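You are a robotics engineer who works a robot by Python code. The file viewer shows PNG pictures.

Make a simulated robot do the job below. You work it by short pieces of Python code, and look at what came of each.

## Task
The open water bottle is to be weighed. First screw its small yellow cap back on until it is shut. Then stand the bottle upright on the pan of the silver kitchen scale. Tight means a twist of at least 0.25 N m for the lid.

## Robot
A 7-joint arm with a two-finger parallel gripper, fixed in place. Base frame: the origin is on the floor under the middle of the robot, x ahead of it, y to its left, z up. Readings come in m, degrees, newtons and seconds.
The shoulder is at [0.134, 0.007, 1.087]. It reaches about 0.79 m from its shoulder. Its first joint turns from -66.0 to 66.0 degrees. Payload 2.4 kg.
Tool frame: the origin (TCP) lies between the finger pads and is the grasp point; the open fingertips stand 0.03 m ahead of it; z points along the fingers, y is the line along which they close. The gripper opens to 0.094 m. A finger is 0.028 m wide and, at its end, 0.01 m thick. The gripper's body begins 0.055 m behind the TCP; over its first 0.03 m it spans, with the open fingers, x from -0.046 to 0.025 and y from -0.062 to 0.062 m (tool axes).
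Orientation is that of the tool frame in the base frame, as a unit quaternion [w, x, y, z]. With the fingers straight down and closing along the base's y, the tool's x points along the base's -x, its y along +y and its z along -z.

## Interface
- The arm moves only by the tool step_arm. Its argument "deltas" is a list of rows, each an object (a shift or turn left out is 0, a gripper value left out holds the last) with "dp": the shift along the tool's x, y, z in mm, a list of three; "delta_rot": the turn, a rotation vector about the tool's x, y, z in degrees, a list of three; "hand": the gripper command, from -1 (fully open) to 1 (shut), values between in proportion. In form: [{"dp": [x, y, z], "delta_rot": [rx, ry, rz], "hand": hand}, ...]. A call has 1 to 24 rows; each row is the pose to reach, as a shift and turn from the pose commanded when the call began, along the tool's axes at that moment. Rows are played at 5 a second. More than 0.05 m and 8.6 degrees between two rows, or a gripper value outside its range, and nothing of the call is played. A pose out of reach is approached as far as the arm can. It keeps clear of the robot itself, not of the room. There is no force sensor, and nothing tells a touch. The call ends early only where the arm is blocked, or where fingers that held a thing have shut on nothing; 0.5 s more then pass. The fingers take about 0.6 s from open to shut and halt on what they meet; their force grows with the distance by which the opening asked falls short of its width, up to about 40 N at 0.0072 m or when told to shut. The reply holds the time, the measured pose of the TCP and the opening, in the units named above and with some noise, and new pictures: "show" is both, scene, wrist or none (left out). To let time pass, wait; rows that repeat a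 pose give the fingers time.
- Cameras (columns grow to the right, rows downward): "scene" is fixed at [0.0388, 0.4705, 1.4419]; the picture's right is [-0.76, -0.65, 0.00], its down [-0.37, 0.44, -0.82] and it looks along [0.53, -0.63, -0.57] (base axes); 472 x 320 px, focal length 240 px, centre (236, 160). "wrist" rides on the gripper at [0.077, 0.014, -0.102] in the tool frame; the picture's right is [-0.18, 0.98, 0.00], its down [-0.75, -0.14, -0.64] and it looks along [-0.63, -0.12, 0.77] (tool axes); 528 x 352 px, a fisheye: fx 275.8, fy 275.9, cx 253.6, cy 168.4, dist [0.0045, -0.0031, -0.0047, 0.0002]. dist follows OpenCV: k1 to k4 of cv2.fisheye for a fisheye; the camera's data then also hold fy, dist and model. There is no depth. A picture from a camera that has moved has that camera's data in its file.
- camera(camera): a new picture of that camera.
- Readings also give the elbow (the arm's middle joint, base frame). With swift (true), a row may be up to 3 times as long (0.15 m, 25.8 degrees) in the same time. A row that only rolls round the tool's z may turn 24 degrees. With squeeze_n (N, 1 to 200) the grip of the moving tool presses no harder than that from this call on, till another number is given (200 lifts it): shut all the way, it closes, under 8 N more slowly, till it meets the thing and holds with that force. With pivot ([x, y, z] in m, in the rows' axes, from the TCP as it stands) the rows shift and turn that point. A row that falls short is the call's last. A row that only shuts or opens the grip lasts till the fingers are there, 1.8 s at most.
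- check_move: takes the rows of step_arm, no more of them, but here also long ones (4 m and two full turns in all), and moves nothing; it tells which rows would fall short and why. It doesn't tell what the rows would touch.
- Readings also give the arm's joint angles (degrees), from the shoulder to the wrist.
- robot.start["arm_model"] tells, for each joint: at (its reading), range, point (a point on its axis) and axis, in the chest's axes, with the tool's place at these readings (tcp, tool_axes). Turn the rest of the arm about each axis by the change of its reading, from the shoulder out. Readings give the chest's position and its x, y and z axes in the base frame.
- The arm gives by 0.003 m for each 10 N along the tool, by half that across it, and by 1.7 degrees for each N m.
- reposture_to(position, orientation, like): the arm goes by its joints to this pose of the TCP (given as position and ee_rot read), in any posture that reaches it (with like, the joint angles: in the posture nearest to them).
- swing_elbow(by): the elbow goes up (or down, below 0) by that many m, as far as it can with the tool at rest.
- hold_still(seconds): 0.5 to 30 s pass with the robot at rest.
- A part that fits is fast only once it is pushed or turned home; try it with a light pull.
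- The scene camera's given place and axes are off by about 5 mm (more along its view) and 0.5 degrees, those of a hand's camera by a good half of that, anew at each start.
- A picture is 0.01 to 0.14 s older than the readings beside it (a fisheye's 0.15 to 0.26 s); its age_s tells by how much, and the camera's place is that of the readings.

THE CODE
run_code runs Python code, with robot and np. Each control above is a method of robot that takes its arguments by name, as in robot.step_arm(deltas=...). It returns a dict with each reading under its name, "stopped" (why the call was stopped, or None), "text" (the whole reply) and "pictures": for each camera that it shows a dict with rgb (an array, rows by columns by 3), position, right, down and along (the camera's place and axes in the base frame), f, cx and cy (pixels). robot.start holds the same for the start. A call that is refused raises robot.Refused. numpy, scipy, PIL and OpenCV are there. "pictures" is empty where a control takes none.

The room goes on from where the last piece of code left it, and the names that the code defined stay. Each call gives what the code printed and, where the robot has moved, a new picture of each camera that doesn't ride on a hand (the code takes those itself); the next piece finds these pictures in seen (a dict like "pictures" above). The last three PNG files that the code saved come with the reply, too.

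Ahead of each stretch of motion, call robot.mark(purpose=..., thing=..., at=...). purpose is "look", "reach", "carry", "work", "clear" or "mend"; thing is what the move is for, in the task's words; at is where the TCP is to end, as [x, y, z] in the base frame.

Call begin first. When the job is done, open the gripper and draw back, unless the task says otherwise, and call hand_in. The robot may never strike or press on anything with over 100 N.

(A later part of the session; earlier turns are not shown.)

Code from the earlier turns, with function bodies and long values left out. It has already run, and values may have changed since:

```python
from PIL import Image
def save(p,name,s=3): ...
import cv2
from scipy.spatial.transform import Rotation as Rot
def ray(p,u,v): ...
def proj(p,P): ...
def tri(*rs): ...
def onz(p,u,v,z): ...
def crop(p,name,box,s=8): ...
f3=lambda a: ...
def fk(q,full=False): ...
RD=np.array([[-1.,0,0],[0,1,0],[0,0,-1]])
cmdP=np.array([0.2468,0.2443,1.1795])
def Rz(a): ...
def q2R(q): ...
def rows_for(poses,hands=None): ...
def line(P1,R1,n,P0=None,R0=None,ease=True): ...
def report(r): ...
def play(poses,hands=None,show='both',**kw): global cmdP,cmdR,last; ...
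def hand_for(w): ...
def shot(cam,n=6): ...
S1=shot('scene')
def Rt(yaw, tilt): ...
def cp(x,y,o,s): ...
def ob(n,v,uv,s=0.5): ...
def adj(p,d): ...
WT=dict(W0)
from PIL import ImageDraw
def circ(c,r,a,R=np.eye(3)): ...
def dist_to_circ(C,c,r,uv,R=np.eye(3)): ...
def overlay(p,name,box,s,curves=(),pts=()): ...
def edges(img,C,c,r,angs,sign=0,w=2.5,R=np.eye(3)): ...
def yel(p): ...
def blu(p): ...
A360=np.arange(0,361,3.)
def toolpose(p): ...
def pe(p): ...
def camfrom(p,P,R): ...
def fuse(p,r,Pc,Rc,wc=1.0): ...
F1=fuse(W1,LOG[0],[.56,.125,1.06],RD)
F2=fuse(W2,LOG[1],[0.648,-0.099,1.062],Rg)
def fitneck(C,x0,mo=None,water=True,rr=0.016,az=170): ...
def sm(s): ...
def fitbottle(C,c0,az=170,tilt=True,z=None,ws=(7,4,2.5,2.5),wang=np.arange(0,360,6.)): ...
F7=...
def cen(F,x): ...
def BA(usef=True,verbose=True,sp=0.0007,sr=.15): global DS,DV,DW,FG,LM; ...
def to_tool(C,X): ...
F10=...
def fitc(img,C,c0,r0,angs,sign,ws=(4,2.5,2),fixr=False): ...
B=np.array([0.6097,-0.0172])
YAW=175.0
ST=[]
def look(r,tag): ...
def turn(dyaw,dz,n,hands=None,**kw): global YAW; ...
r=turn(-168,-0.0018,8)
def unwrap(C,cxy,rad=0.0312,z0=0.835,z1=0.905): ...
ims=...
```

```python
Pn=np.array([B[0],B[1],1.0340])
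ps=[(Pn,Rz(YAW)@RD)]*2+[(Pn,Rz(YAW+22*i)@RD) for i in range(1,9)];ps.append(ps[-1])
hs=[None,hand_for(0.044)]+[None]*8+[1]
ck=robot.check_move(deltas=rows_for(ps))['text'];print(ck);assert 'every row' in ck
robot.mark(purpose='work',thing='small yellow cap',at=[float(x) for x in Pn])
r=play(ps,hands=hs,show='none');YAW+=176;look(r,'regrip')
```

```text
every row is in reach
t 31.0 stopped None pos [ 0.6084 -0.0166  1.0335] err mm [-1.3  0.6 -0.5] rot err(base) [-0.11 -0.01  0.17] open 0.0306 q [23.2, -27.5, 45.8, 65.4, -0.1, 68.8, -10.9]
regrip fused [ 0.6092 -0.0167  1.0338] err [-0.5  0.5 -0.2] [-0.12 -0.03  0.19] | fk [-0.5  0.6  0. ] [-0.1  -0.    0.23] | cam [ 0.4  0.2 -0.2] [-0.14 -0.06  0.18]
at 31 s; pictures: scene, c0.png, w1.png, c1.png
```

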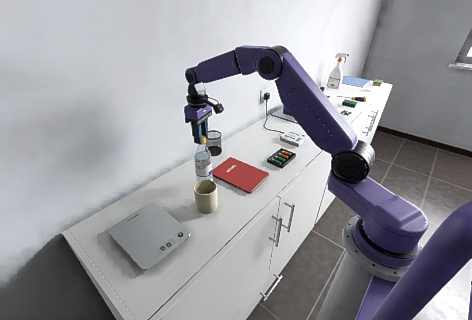

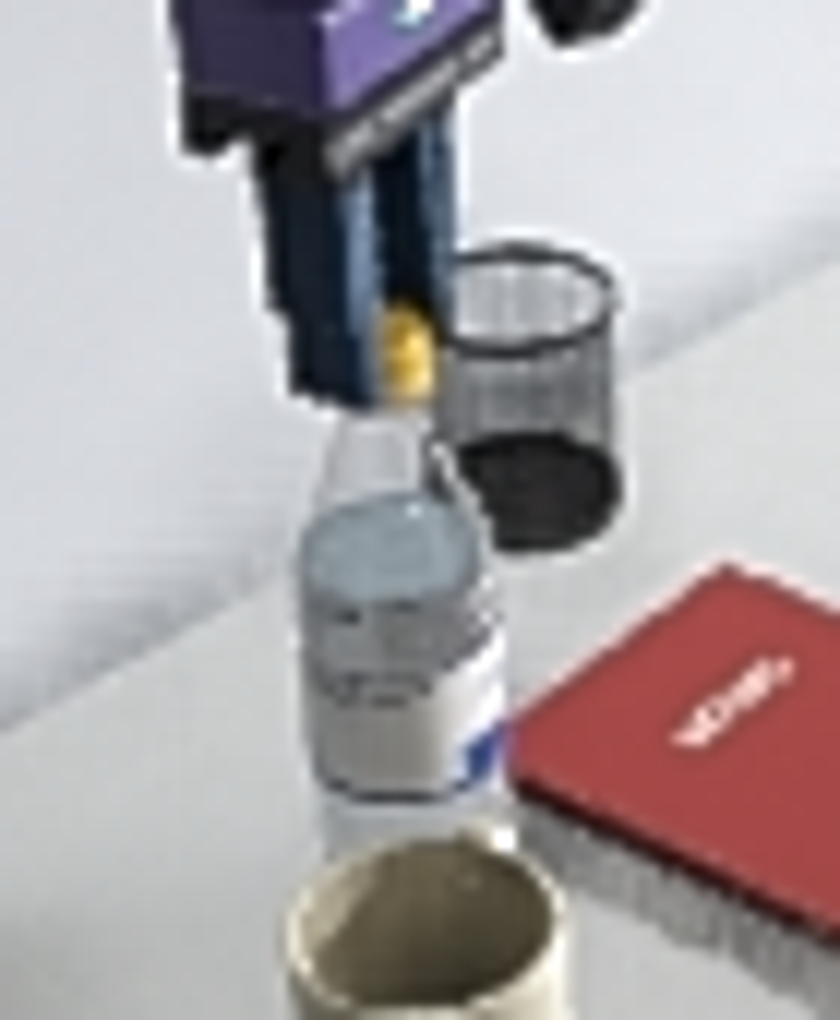

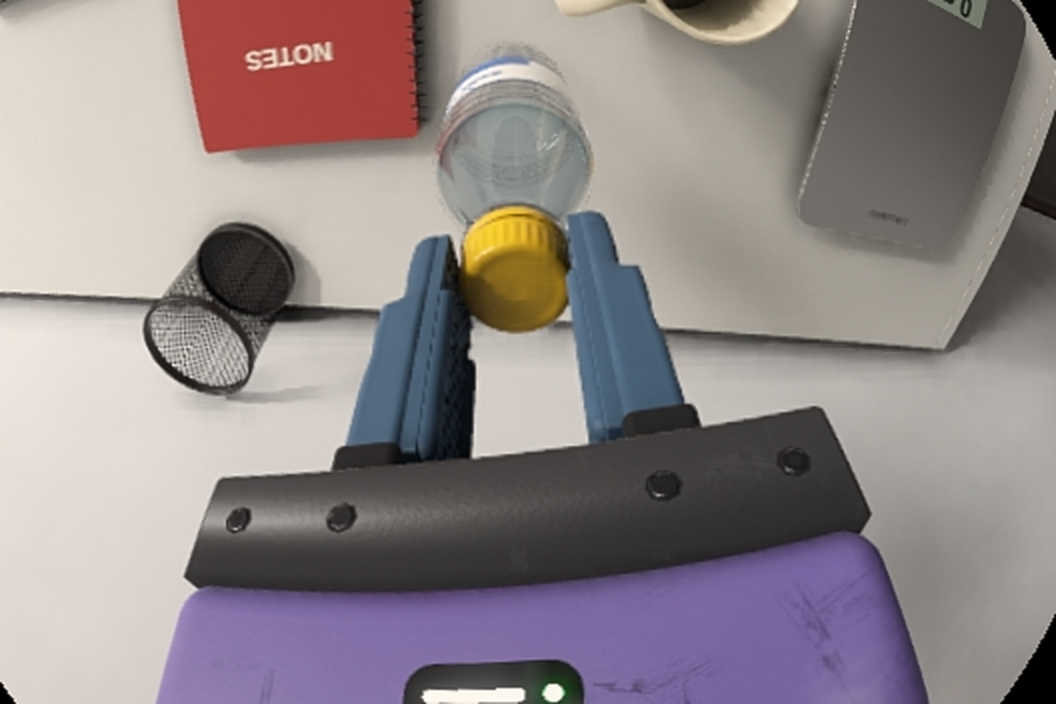

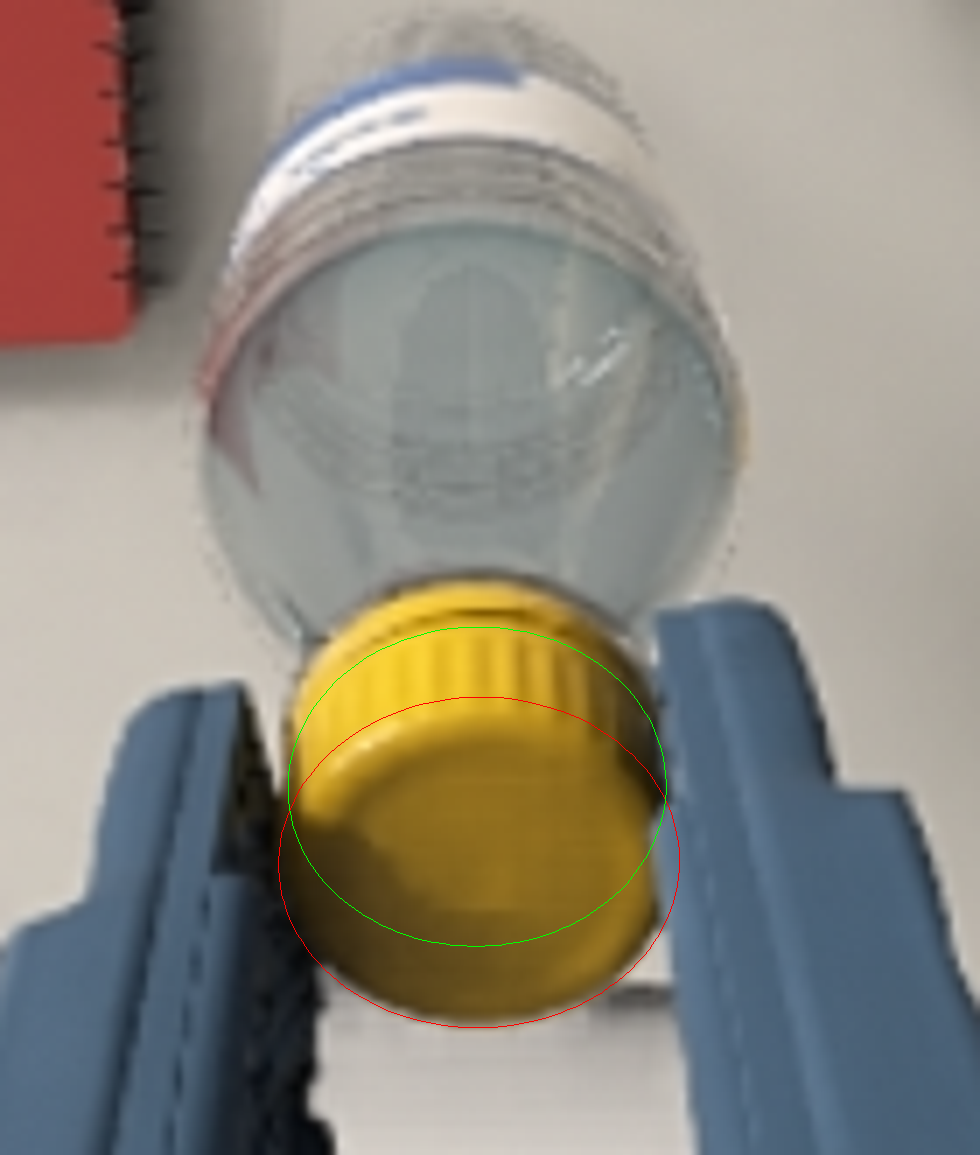

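```python
P0=cmdP.copy();dz=-0.0118
ps=[(P0+[0,0,dz*f],Rz(YAW)@RD) for f in (.35,.75,1.)]+[(P0+[0,0,dz-0.0005*i/6],Rz(YAW-10*i)@RD) for i in range(1,7)]
ck=robot.check_move(deltas=rows_for(ps))['text'];print(ck);assert 'every row' in ck
robot.mark(purpose='work',thing='small yellow cap',at=[float(B[0]),float(B[1]),1.033])
r=play(ps,show='none');YAW-=60;look(r,'t3')
ims=[unwrap(adj(s['F'],DW),B) for s in ST[-2:]]+[unwrap(adj(s['S'],DS),B) for s in ST[-2:]]
Image.fromarray(np.roll(np.vstack(ims),360,1)).resize((1440,110*len(ims))).save('w1.png')
```

```text
every row is in reach
t 33.4 stopped None pos [ 0.6112 -0.0181  1.0322] err mm [ 1.5 -0.9 10.5] rot err(base) [-0.26 -0.64  0.33] open 0.0306 q [19.3, -22.5, 45.0, 67.1, -0.3, 67.4, 48.1]
t3 fused [ 0.6109 -0.0179  1.033 ] err [ 1.2 -0.7 11.3] [-0.29 -0.57  0.26] | fk [ 1.4 -1.  11.4] [-0.25 -0.51  0.21] | cam [ 0.8 -0.4 12. ] [-0.35 -0.58  0.23]
at 33 s; pictures: scene, c0.png, c1.png, w1.png
```

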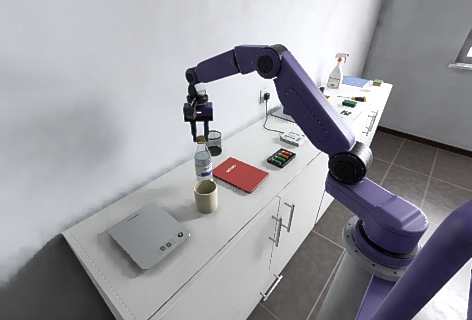

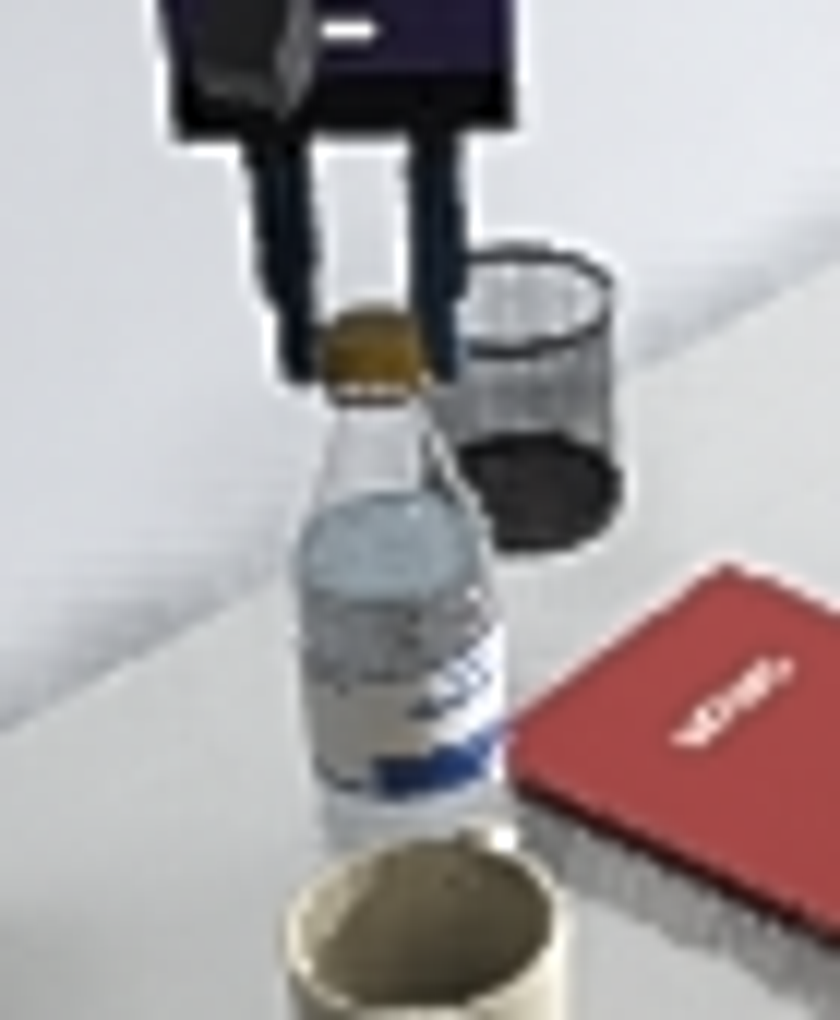

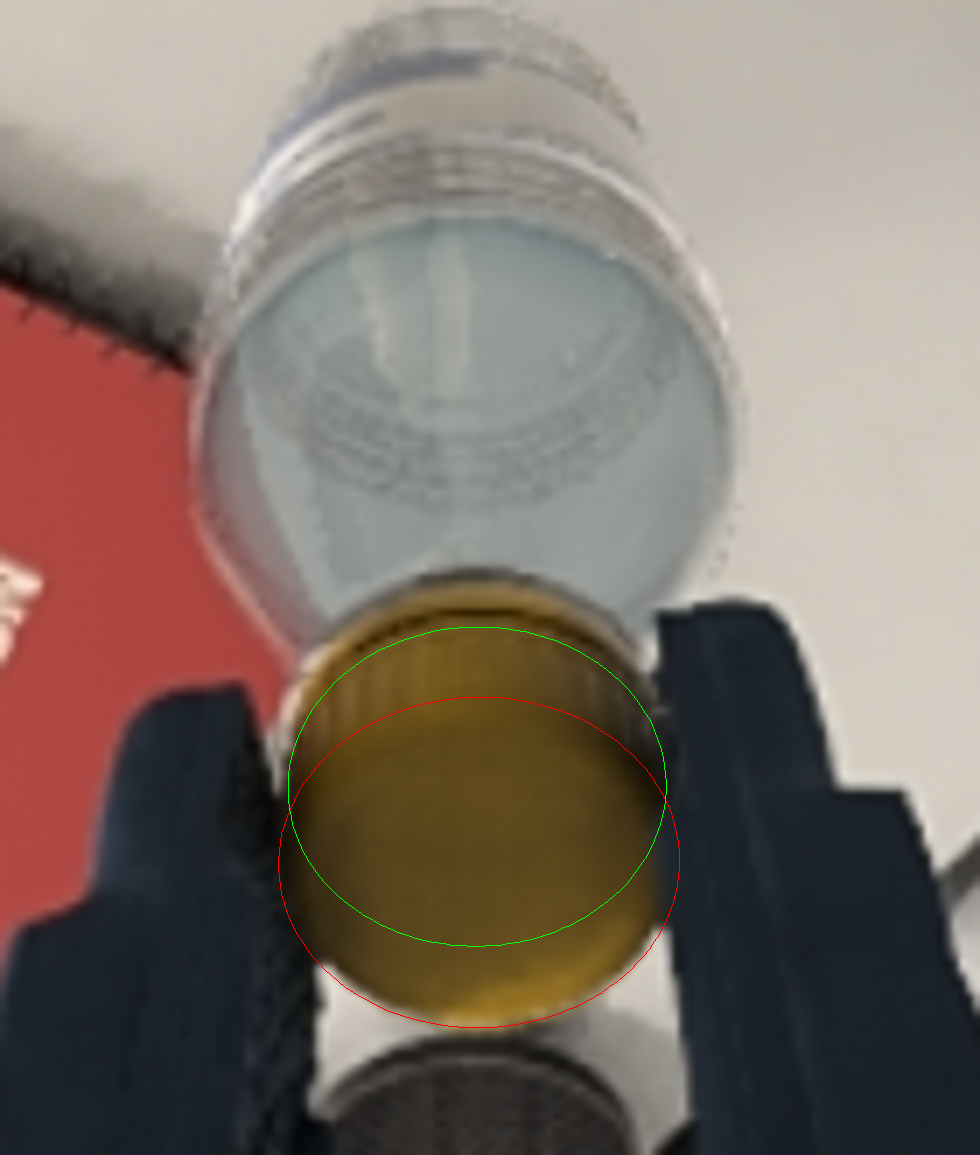

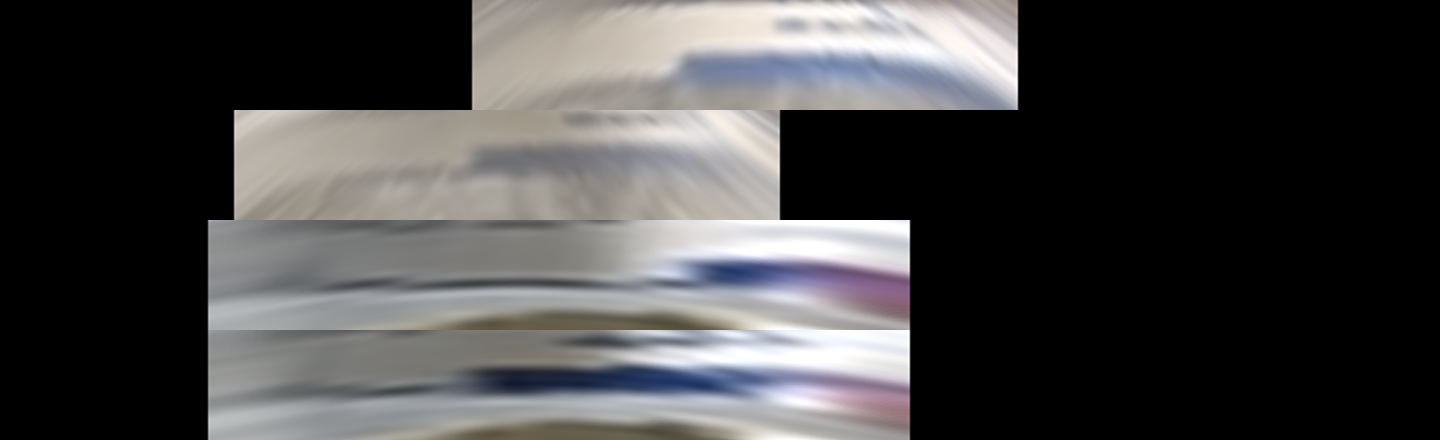

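```python
P0=cmdP.copy();d=np.array([0.0012,-0.0007,-0.0038])
angs=[0,3,8,13,16.5,18.5,19.5,20.3,21]
ps=[(P0+d*min(1,(i+1)/2),Rz(YAW-a)@RD) for i,a in enumerate(angs)]
ck=robot.check_move(deltas=rows_for(ps))['text'];assert 'every row' in ck,ck
robot.mark(purpose='work',thing='small yellow cap',at=[float(P0[0]+d[0]),float(P0[1]+d[1]),1.033])
r=play(ps,show='wrist');YAW-=angs[-1];Wq=r['pictures']['wrist'];look(r,'t4')
ims=[unwrap(adj(s['F'],DW),s['P']) for s in ST[-2:]]+[unwrap(adj(s['S'],DS),B) for s in ST[-2:]]
Image.fromarray(np.roll(np.vstack(ims),360,1)).resize((1440,110*len(ims))).save('u.png')
def shift(a,b,box):
    f=lambda p:cv2.cvtColor(p['rgb'],cv2.COLOR_RGB2GRAY)[box[1]:box[3],box[0]:box[2]].astype(np.float32)
    M=np.eye(2,3,dtype=np.float32);cc,M=cv2.findTransformECC(f(a),f(b),M,cv2.MOTION_TRANSLATION,(3,100,1e-6),None,3);return M[:,2].round(2),round(cc,3)
for box in((20,20,200,120),(330,10,500,100),(20,120,150,230),(380,100,520,200)):
    try: print(box,shift(Wq,ST[-1]['W'],box))
    except Exception as e: print(box,'x')
```

```text
t 35.5 stopped None pos [ 0.6119 -0.0186  1.0332] err mm [ 1.  -0.7 15.3] rot err(base) [-0.22 -0.54  0.59] open 0.0306 q [16.8, -19.4, 45.1, 67.0, -0.4, 67.4, 68.1]
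t4 fused [ 0.6129 -0.0179  1.0332] err [ 2.   0.  15.3] [-0.33 -0.54  0.62] | fk [ 2.7 -0.1 14.8] [-0.35 -0.51  0.64] | cam [ 2.5  0.9 15.9] [-0.41 -0.57  0.62]
(20, 20, 200, 120) (array([0., 0.], dtype=float32), 1.0)
(330, 10, 500, 100) (array([-0.01,  0.01], dtype=float32), 1.0)
(20, 120, 150, 230) (array([ 0.01, -0.  ], dtype=float32), 1.0)
(380, 100, 520, 200) x
at 35 s; pictures: scene, w1.png, c1.png, u.png
```

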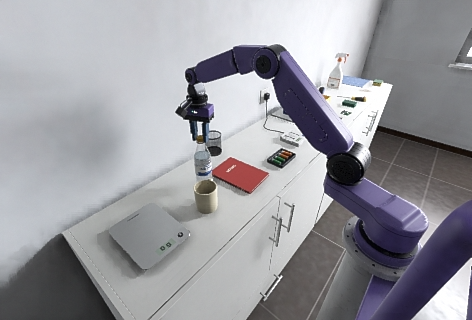

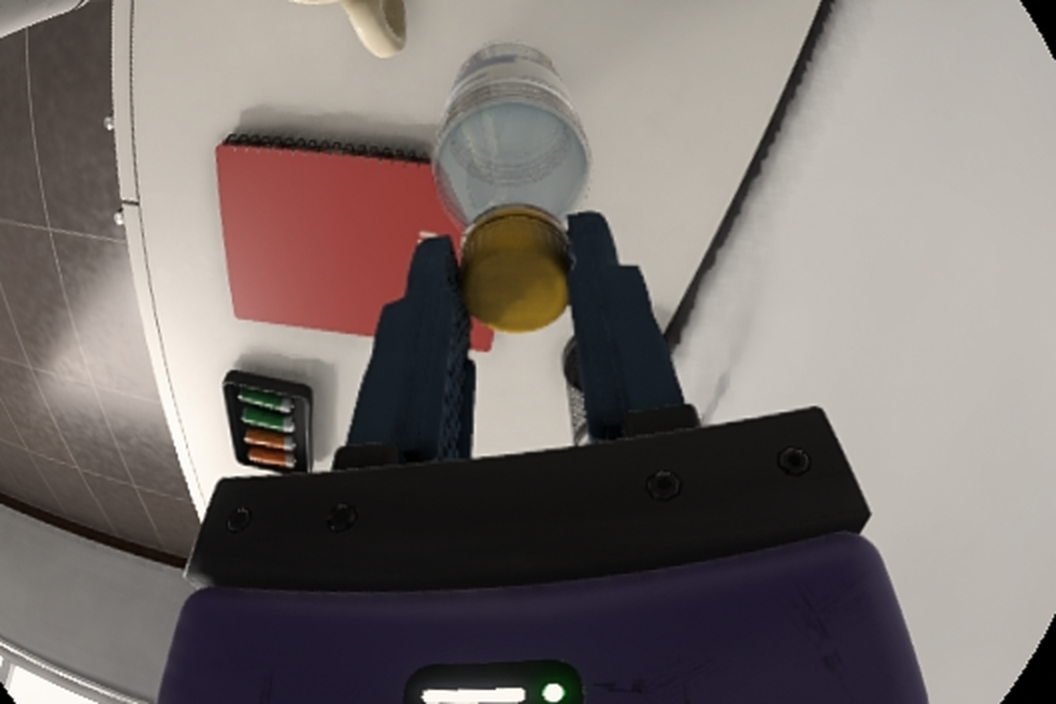

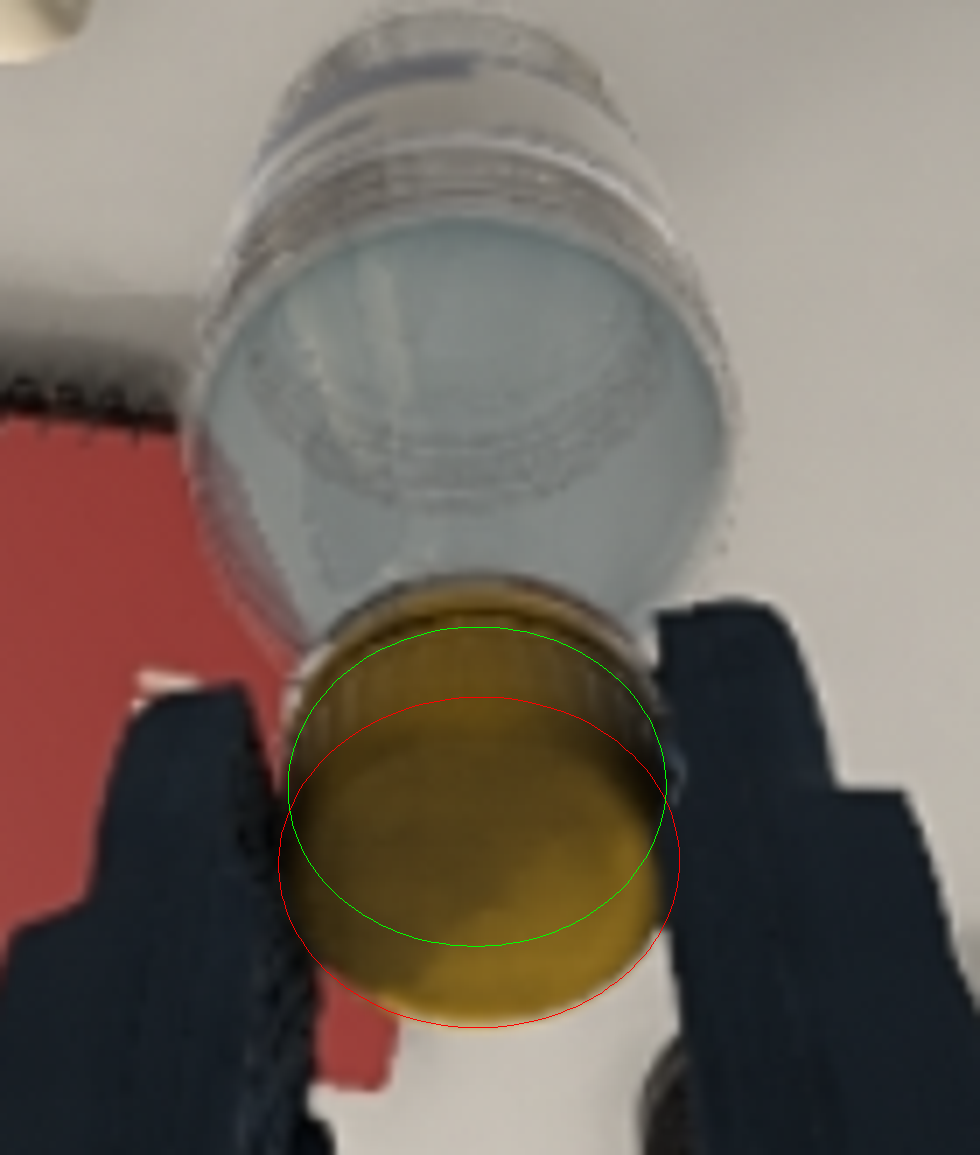

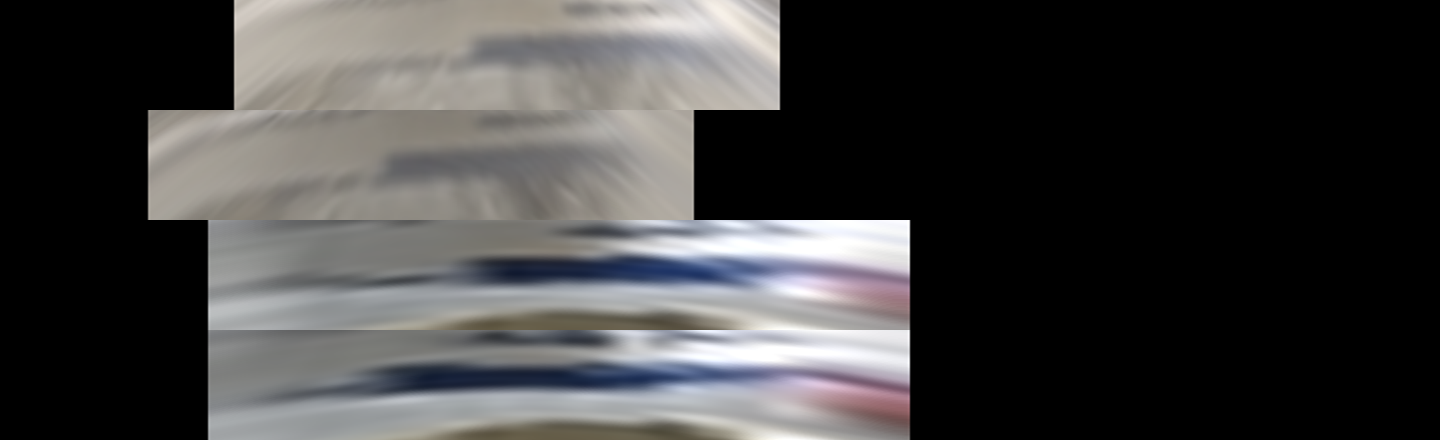

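```python
T=adj(WT,DW)
tiles=[]
for s in ST:
    C=dict(T);C['rgb']=s['W']['rgb'];P,R=toolpose(s['F']);zw=P[2]-0.9384
    a=fitc(blu(C),C,[0,0,zw],.0295,np.r_[np.arange(-110,110,4.)],-1,fixr=True)
    w=P+R@a[0];print(s['tag'],'water in tool',(a[0][:2]*1000).round(1),round(a[3],2),'world',w.round(4),'cap world',(P+R@[0,0,.024]).round(4))
    im=Image.fromarray(s['W']['rgb']).crop((210,12,305,72)).resize((665,420),Image.BICUBIC);im=np.array(im).astype(float)
    im=np.clip((im-im.mean())*2.2+140,0,255).astype(np.uint8);im=Image.fromarray(im);d=ImageDraw.Draw(im)
    for cv,col in((proj(T,circ([0,0,P[2]-0.812],.0305,A360)),'red'),(proj(T,circ([0,0,zw],.0295,A360)),'lime')):
        d.line([tuple(x) for x in (cv+.5-[210,12])*7],fill=col)
    d.text((5,5),s['tag'],fill='black');tiles.append(np.array(im))
Image.fromarray(np.vstack([np.hstack(tiles[i:i+2]) for i in (0,2,4)])).save('u.png')
```

```text
set water in tool [-0.6 -0. ] 0.5 world [ 0.6095 -0.0173  0.9384] cap world [ 0.6101 -0.0175  1.0128]
t1 water in tool [-0.7  0.1] 0.46 world [ 0.61   -0.017   0.9384] cap world [ 0.6092 -0.0172  1.0112]
t2 water in tool [-0.8  0.3] 0.58 world [ 0.6091 -0.0174  0.9384] cap world [ 0.6098 -0.0171  1.0099]
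regrip water in tool [-0.1  0. ] 0.41 world [ 0.6094 -0.0169  0.9384] cap world [ 0.6092 -0.0168  1.0098]
t3 water in tool [ 0.7 -0.4] 0.4 world [ 0.6111 -0.0182  0.9384] cap world [ 0.6112 -0.0181  1.009 ]
t4 water in tool [ 0.5 -0.7] 0.47 world [ 0.613  -0.0182  0.9384] cap world [ 0.6132 -0.018   1.0092]
at 35 s; pictures: u.png
```

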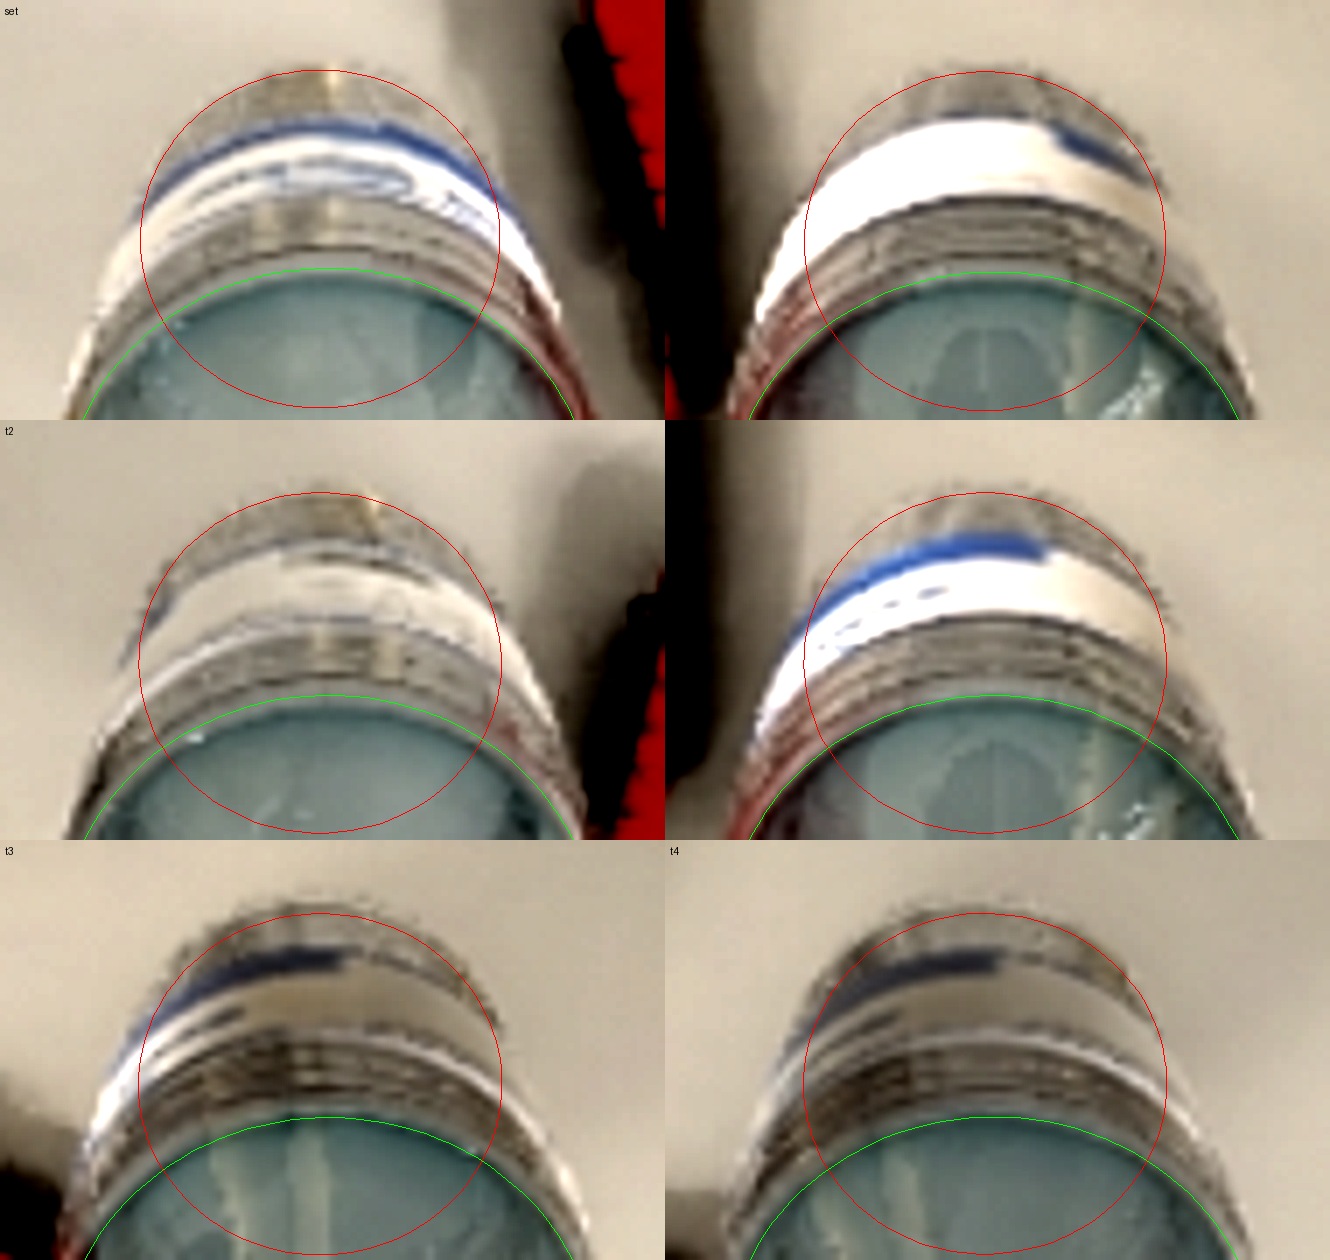

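```python
P0=cmdP.copy();capP=P0+np.array([0,0,-0.024]);d=np.array([-0.0013,-0.0010,-0.0034]);tv=np.radians([0.35,0.62,0])
angs=[0,0,5,13,20,24,26,27,27.7]
ps=[]
for i,a in enumerate(angs):
    f=min(1,(i+1)/2);R=Rot.from_rotvec(tv*f).as_matrix()@Rz(YAW-a)@RD
    ps.append((capP+d*f-R@[0,0,0.024],R))
ck=robot.check_move(deltas=rows_for(ps))['text'];assert 'every row' in ck,ck
robot.mark(purpose='work',thing='small yellow cap',at=[float(ps[-1][0][0]),float(ps[-1][0][1]),1.033])
# rows that also lean may turn only 8.6 degrees; these stay under that
r=play(ps,show='none');YAW-=angs[-1];look(r,'t5')
def tile(s):
    C=dict(T);C['rgb']=s['W']['rgb'];P,R=toolpose(s['F']);zw=P[2]-0.9384
    a=fitc(blu(C),C,[0,0,zw],.0295,np.r_[np.arange(-110,110,4.)],-1,fixr=True)
    w=P+R@a[0];print(s['tag'],'water in tool',(a[0][:2]*1000).round(1),round(a[3],2),'world',w.round(4),'cap world',(P+R@[0,0,.024]).round(4));return w
ims=[unwrap(adj(s['F'],DW),tile(s)) for s in ST[-4:]]
Image.fromarray(np.roll(np.vstack(ims),360,1)).resize((1440,110*len(ims))).save('u.png')
```

```text
t 37.4 stopped None pos [ 0.6119 -0.0194  1.0317] err mm [ 2.  -0.4 17.2] rot err(base) [-0.28 -1.19  0.78] open 0.0306 q [14.0, -15.5, 44.4, 68.2, 0.1, 66.8, 94.3]
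t5 fused [ 0.6122 -0.0192  1.033 ] err [ 2.3 -0.2 18.5] [-0.29 -1.19  0.86] | fk [ 3.1 -0.5 18.7] [-0.24 -1.22  0.85] | cam [ 1.8  0.4 19.5] [-0.34 -1.16  0.95]
regrip water in tool [-0.1  0. ] 0.41 world [ 0.6094 -0.0169  0.9384] cap world [ 0.6092 -0.0168  1.0098]
t3 water in tool [ 0.7 -0.4] 0.4 world [ 0.6111 -0.0182  0.9384] cap world [ 0.6112 -0.0181  1.009 ]
t4 water in tool [ 0.5 -0.7] 0.47 world [ 0.613  -0.0182  0.9384] cap world [ 0.6132 -0.018   1.0092]
t5 water in tool [-0.2 -0.8] 0.4 world [ 0.6123 -0.0192  0.9384] cap world [ 0.6124 -0.0192  1.009 ]
at 37 s; pictures: scene, w1.png, c1.png, u.png
```

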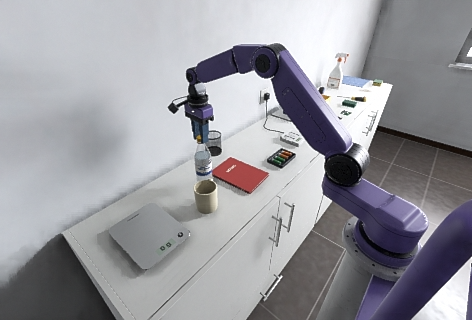

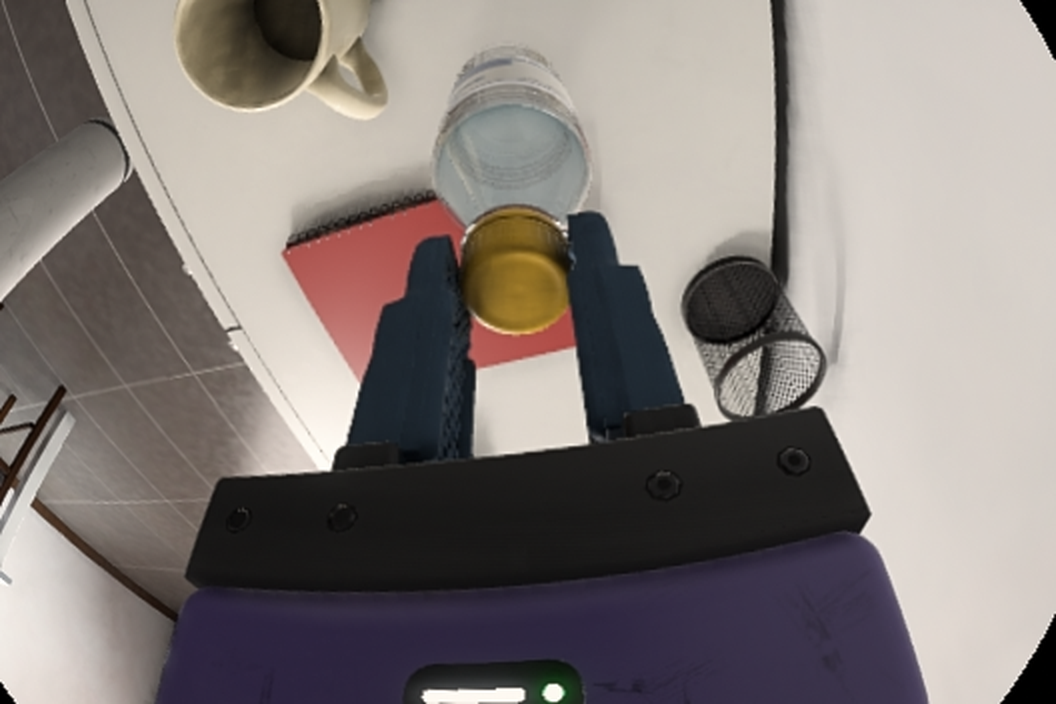

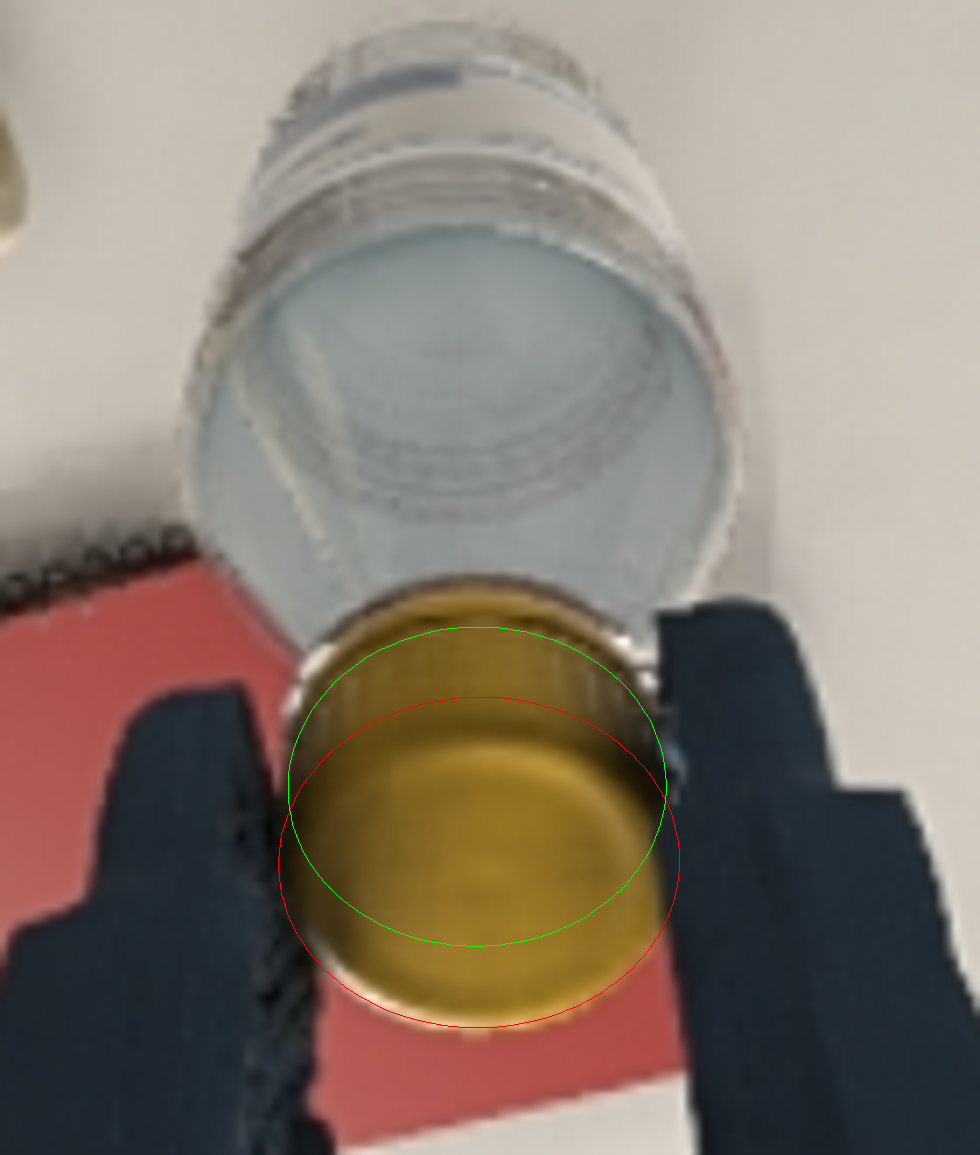

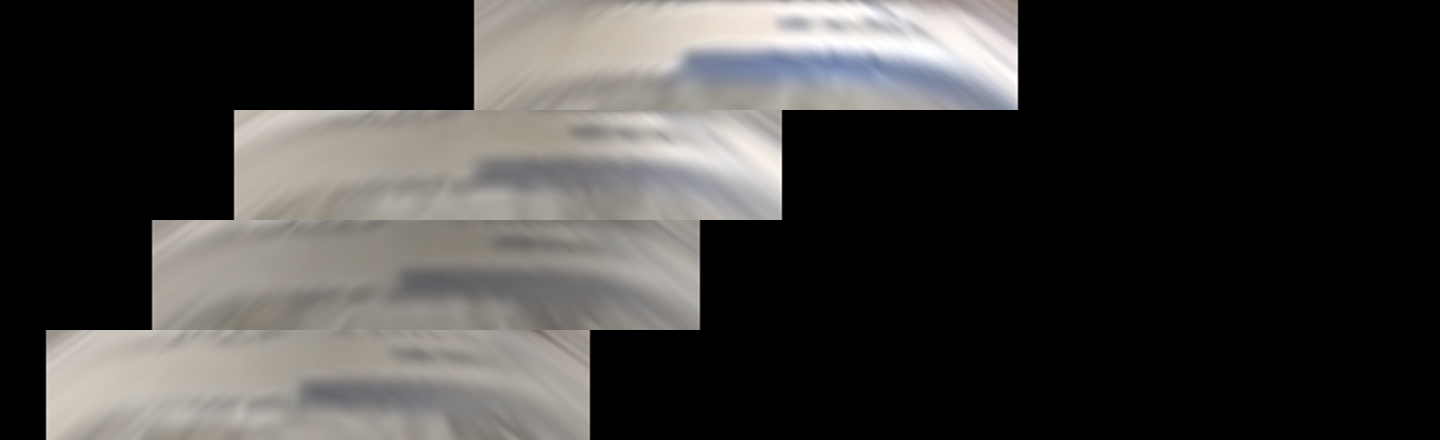

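```python
C=adj(F10,DW);zs=0.8187
for uv in[(300,216),(135,348),(345,592),(522,522)]: print(onz(C,*cp(*uv,(0,0),3),zs).round(3),end=' ')
print()
Cs=adj(S1,DS);cs=[onz(Cs,*cp(*uv,(55,185),9),zs) for uv in[(880,158),(484,412),(815,758),(1222,440)]];print(np.round(cs,3),np.mean(cs,0))
G=np.array([0.573,np.mean(cs,0)[1]])
RY=Rz(YAW)@RD;P0=np.array([0.6112,-0.0192]);n=17
ps=[(np.array([0.6104,-0.0191,1.022]),Rot.from_rotvec(tv*0.55).as_matrix()@RY),(np.array([*P0,1.0325]),RY)]
ctrl=np.array([P0,[0.638,0.07],[0.630,0.19],G])
for i in range(1,n+1):
    s=i/n;u=sm((s-0.06)/0.76)
    xy=(1-u)**3*ctrl[0]+3*u*(1-u)**2*ctrl[1]+3*u*u*(1-u)*ctrl[2]+u**3*ctrl[3]
    z=1.0325+0.046*np.sin(np.pi/2*min(1,s/0.3))-(0.046-0.021)*sm((s-0.66)/0.34)
    ps.append((np.array([*xy,z]),RY))
print([p[0].round(3) for p in ps]);print('mug clearance',min(np.linalg.norm(p[0][:2]-[0.516,0.066]) for p in ps)-.043-.032)
print(robot.check_move(deltas=rows_for(ps))['text'])
```

```text
[0.669 0.194 0.819] [0.664 0.344 0.819] [0.457 0.336 0.819] [0.464 0.187 0.819] 
[[0.661 0.189 0.819]
 [0.659 0.351 0.819]
 [0.458 0.348 0.819]
 [0.454 0.191 0.819]] [0.55830966 0.26975688 0.8187    ]
[array([ 0.61 , -0.019,  1.022]), array([ 0.611, -0.019,  1.032]), array([ 0.611, -0.019,  1.046]), array([ 0.612, -0.015,  1.059]), array([ 0.616, -0.002,  1.069]), array([0.62 , 0.018, 1.076]), array([0.624, 0.045, 1.078]), array([0.626, 0.077, 1.078]), array([0.625, 0.112, 1.078]), array([0.621, 0.147, 1.078]), array([0.614, 0.181, 1.078]), array([0.604, 0.211, 1.078]), array([0.593, 0.236, 1.078]), array([0.583, 0.255, 1.077]), array([0.576, 0.266, 1.073]), array([0.573, 0.27 , 1.067]), array([0.573, 0.27 , 1.06 ]), array([0.573, 0.27 , 1.055]), array([0.573, 0.27 , 1.054])]
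mug clearance 0.03485981181413679
every row is in reach
at 37 s; pictures: scene
```

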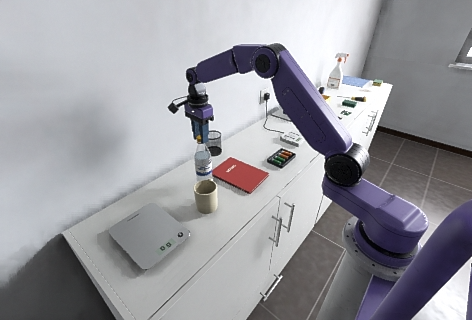

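```python
G=np.array([0.565,0.270]);ctrl[3]=G;ps=ps[:2]
for i in range(1,n+1):
    s=i/n;u=sm((s-0.06)/0.76)
    xy=(1-u)**3*ctrl[0]+3*u*(1-u)**2*ctrl[1]+3*u*u*(1-u)*ctrl[2]+u**3*ctrl[3]
    z=1.0325+0.046*np.sin(np.pi/2*min(1,s/0.3))-(0.046-0.021)*sm((s-0.66)/0.34)
    ps.append((np.array([*xy,z]),RY))
ck=robot.check_move(deltas=rows_for(ps))['text'];assert 'every row' in ck,ck
robot.mark(purpose='carry',thing='water bottle',at=[float(x) for x in ps[-1][0]])
r=play(ps,show='none');look(r,'scale');tile(ST[-1])
crop(ST[-1]['S'],'c0.png',(85,130,225,280),8);save(ST[-1]['W'],'w1.png',3)
```

```text
t 41.5 stopped None pos [0.565  0.2705 1.0519] err mm [ 0.   0.5 -1.6] rot err(base) [ 0.08  0.08 -0.11] open 0.0306 q [-4.8, -26.2, 48.8, 55.6, 0.2, 75.6, 124.7]
scale fused [0.5654 0.2711 1.0531] err [ 0.4  1.1 -0.4] [ 0.12  0.12 -0.09] | fk [-0.2  1.  -0.3] [ 0.16  0.1  -0.06] | cam [1.3 1.8 0.7] [ 0.1   0.17 -0.11]
scale water in tool [-4.7 -0.5] 0.97 world [0.5643 0.2667 0.9384] cap world [0.5653 0.2712 1.0291]
at 42 s; pictures: scene, c1.png, c0.png, w1.png
```

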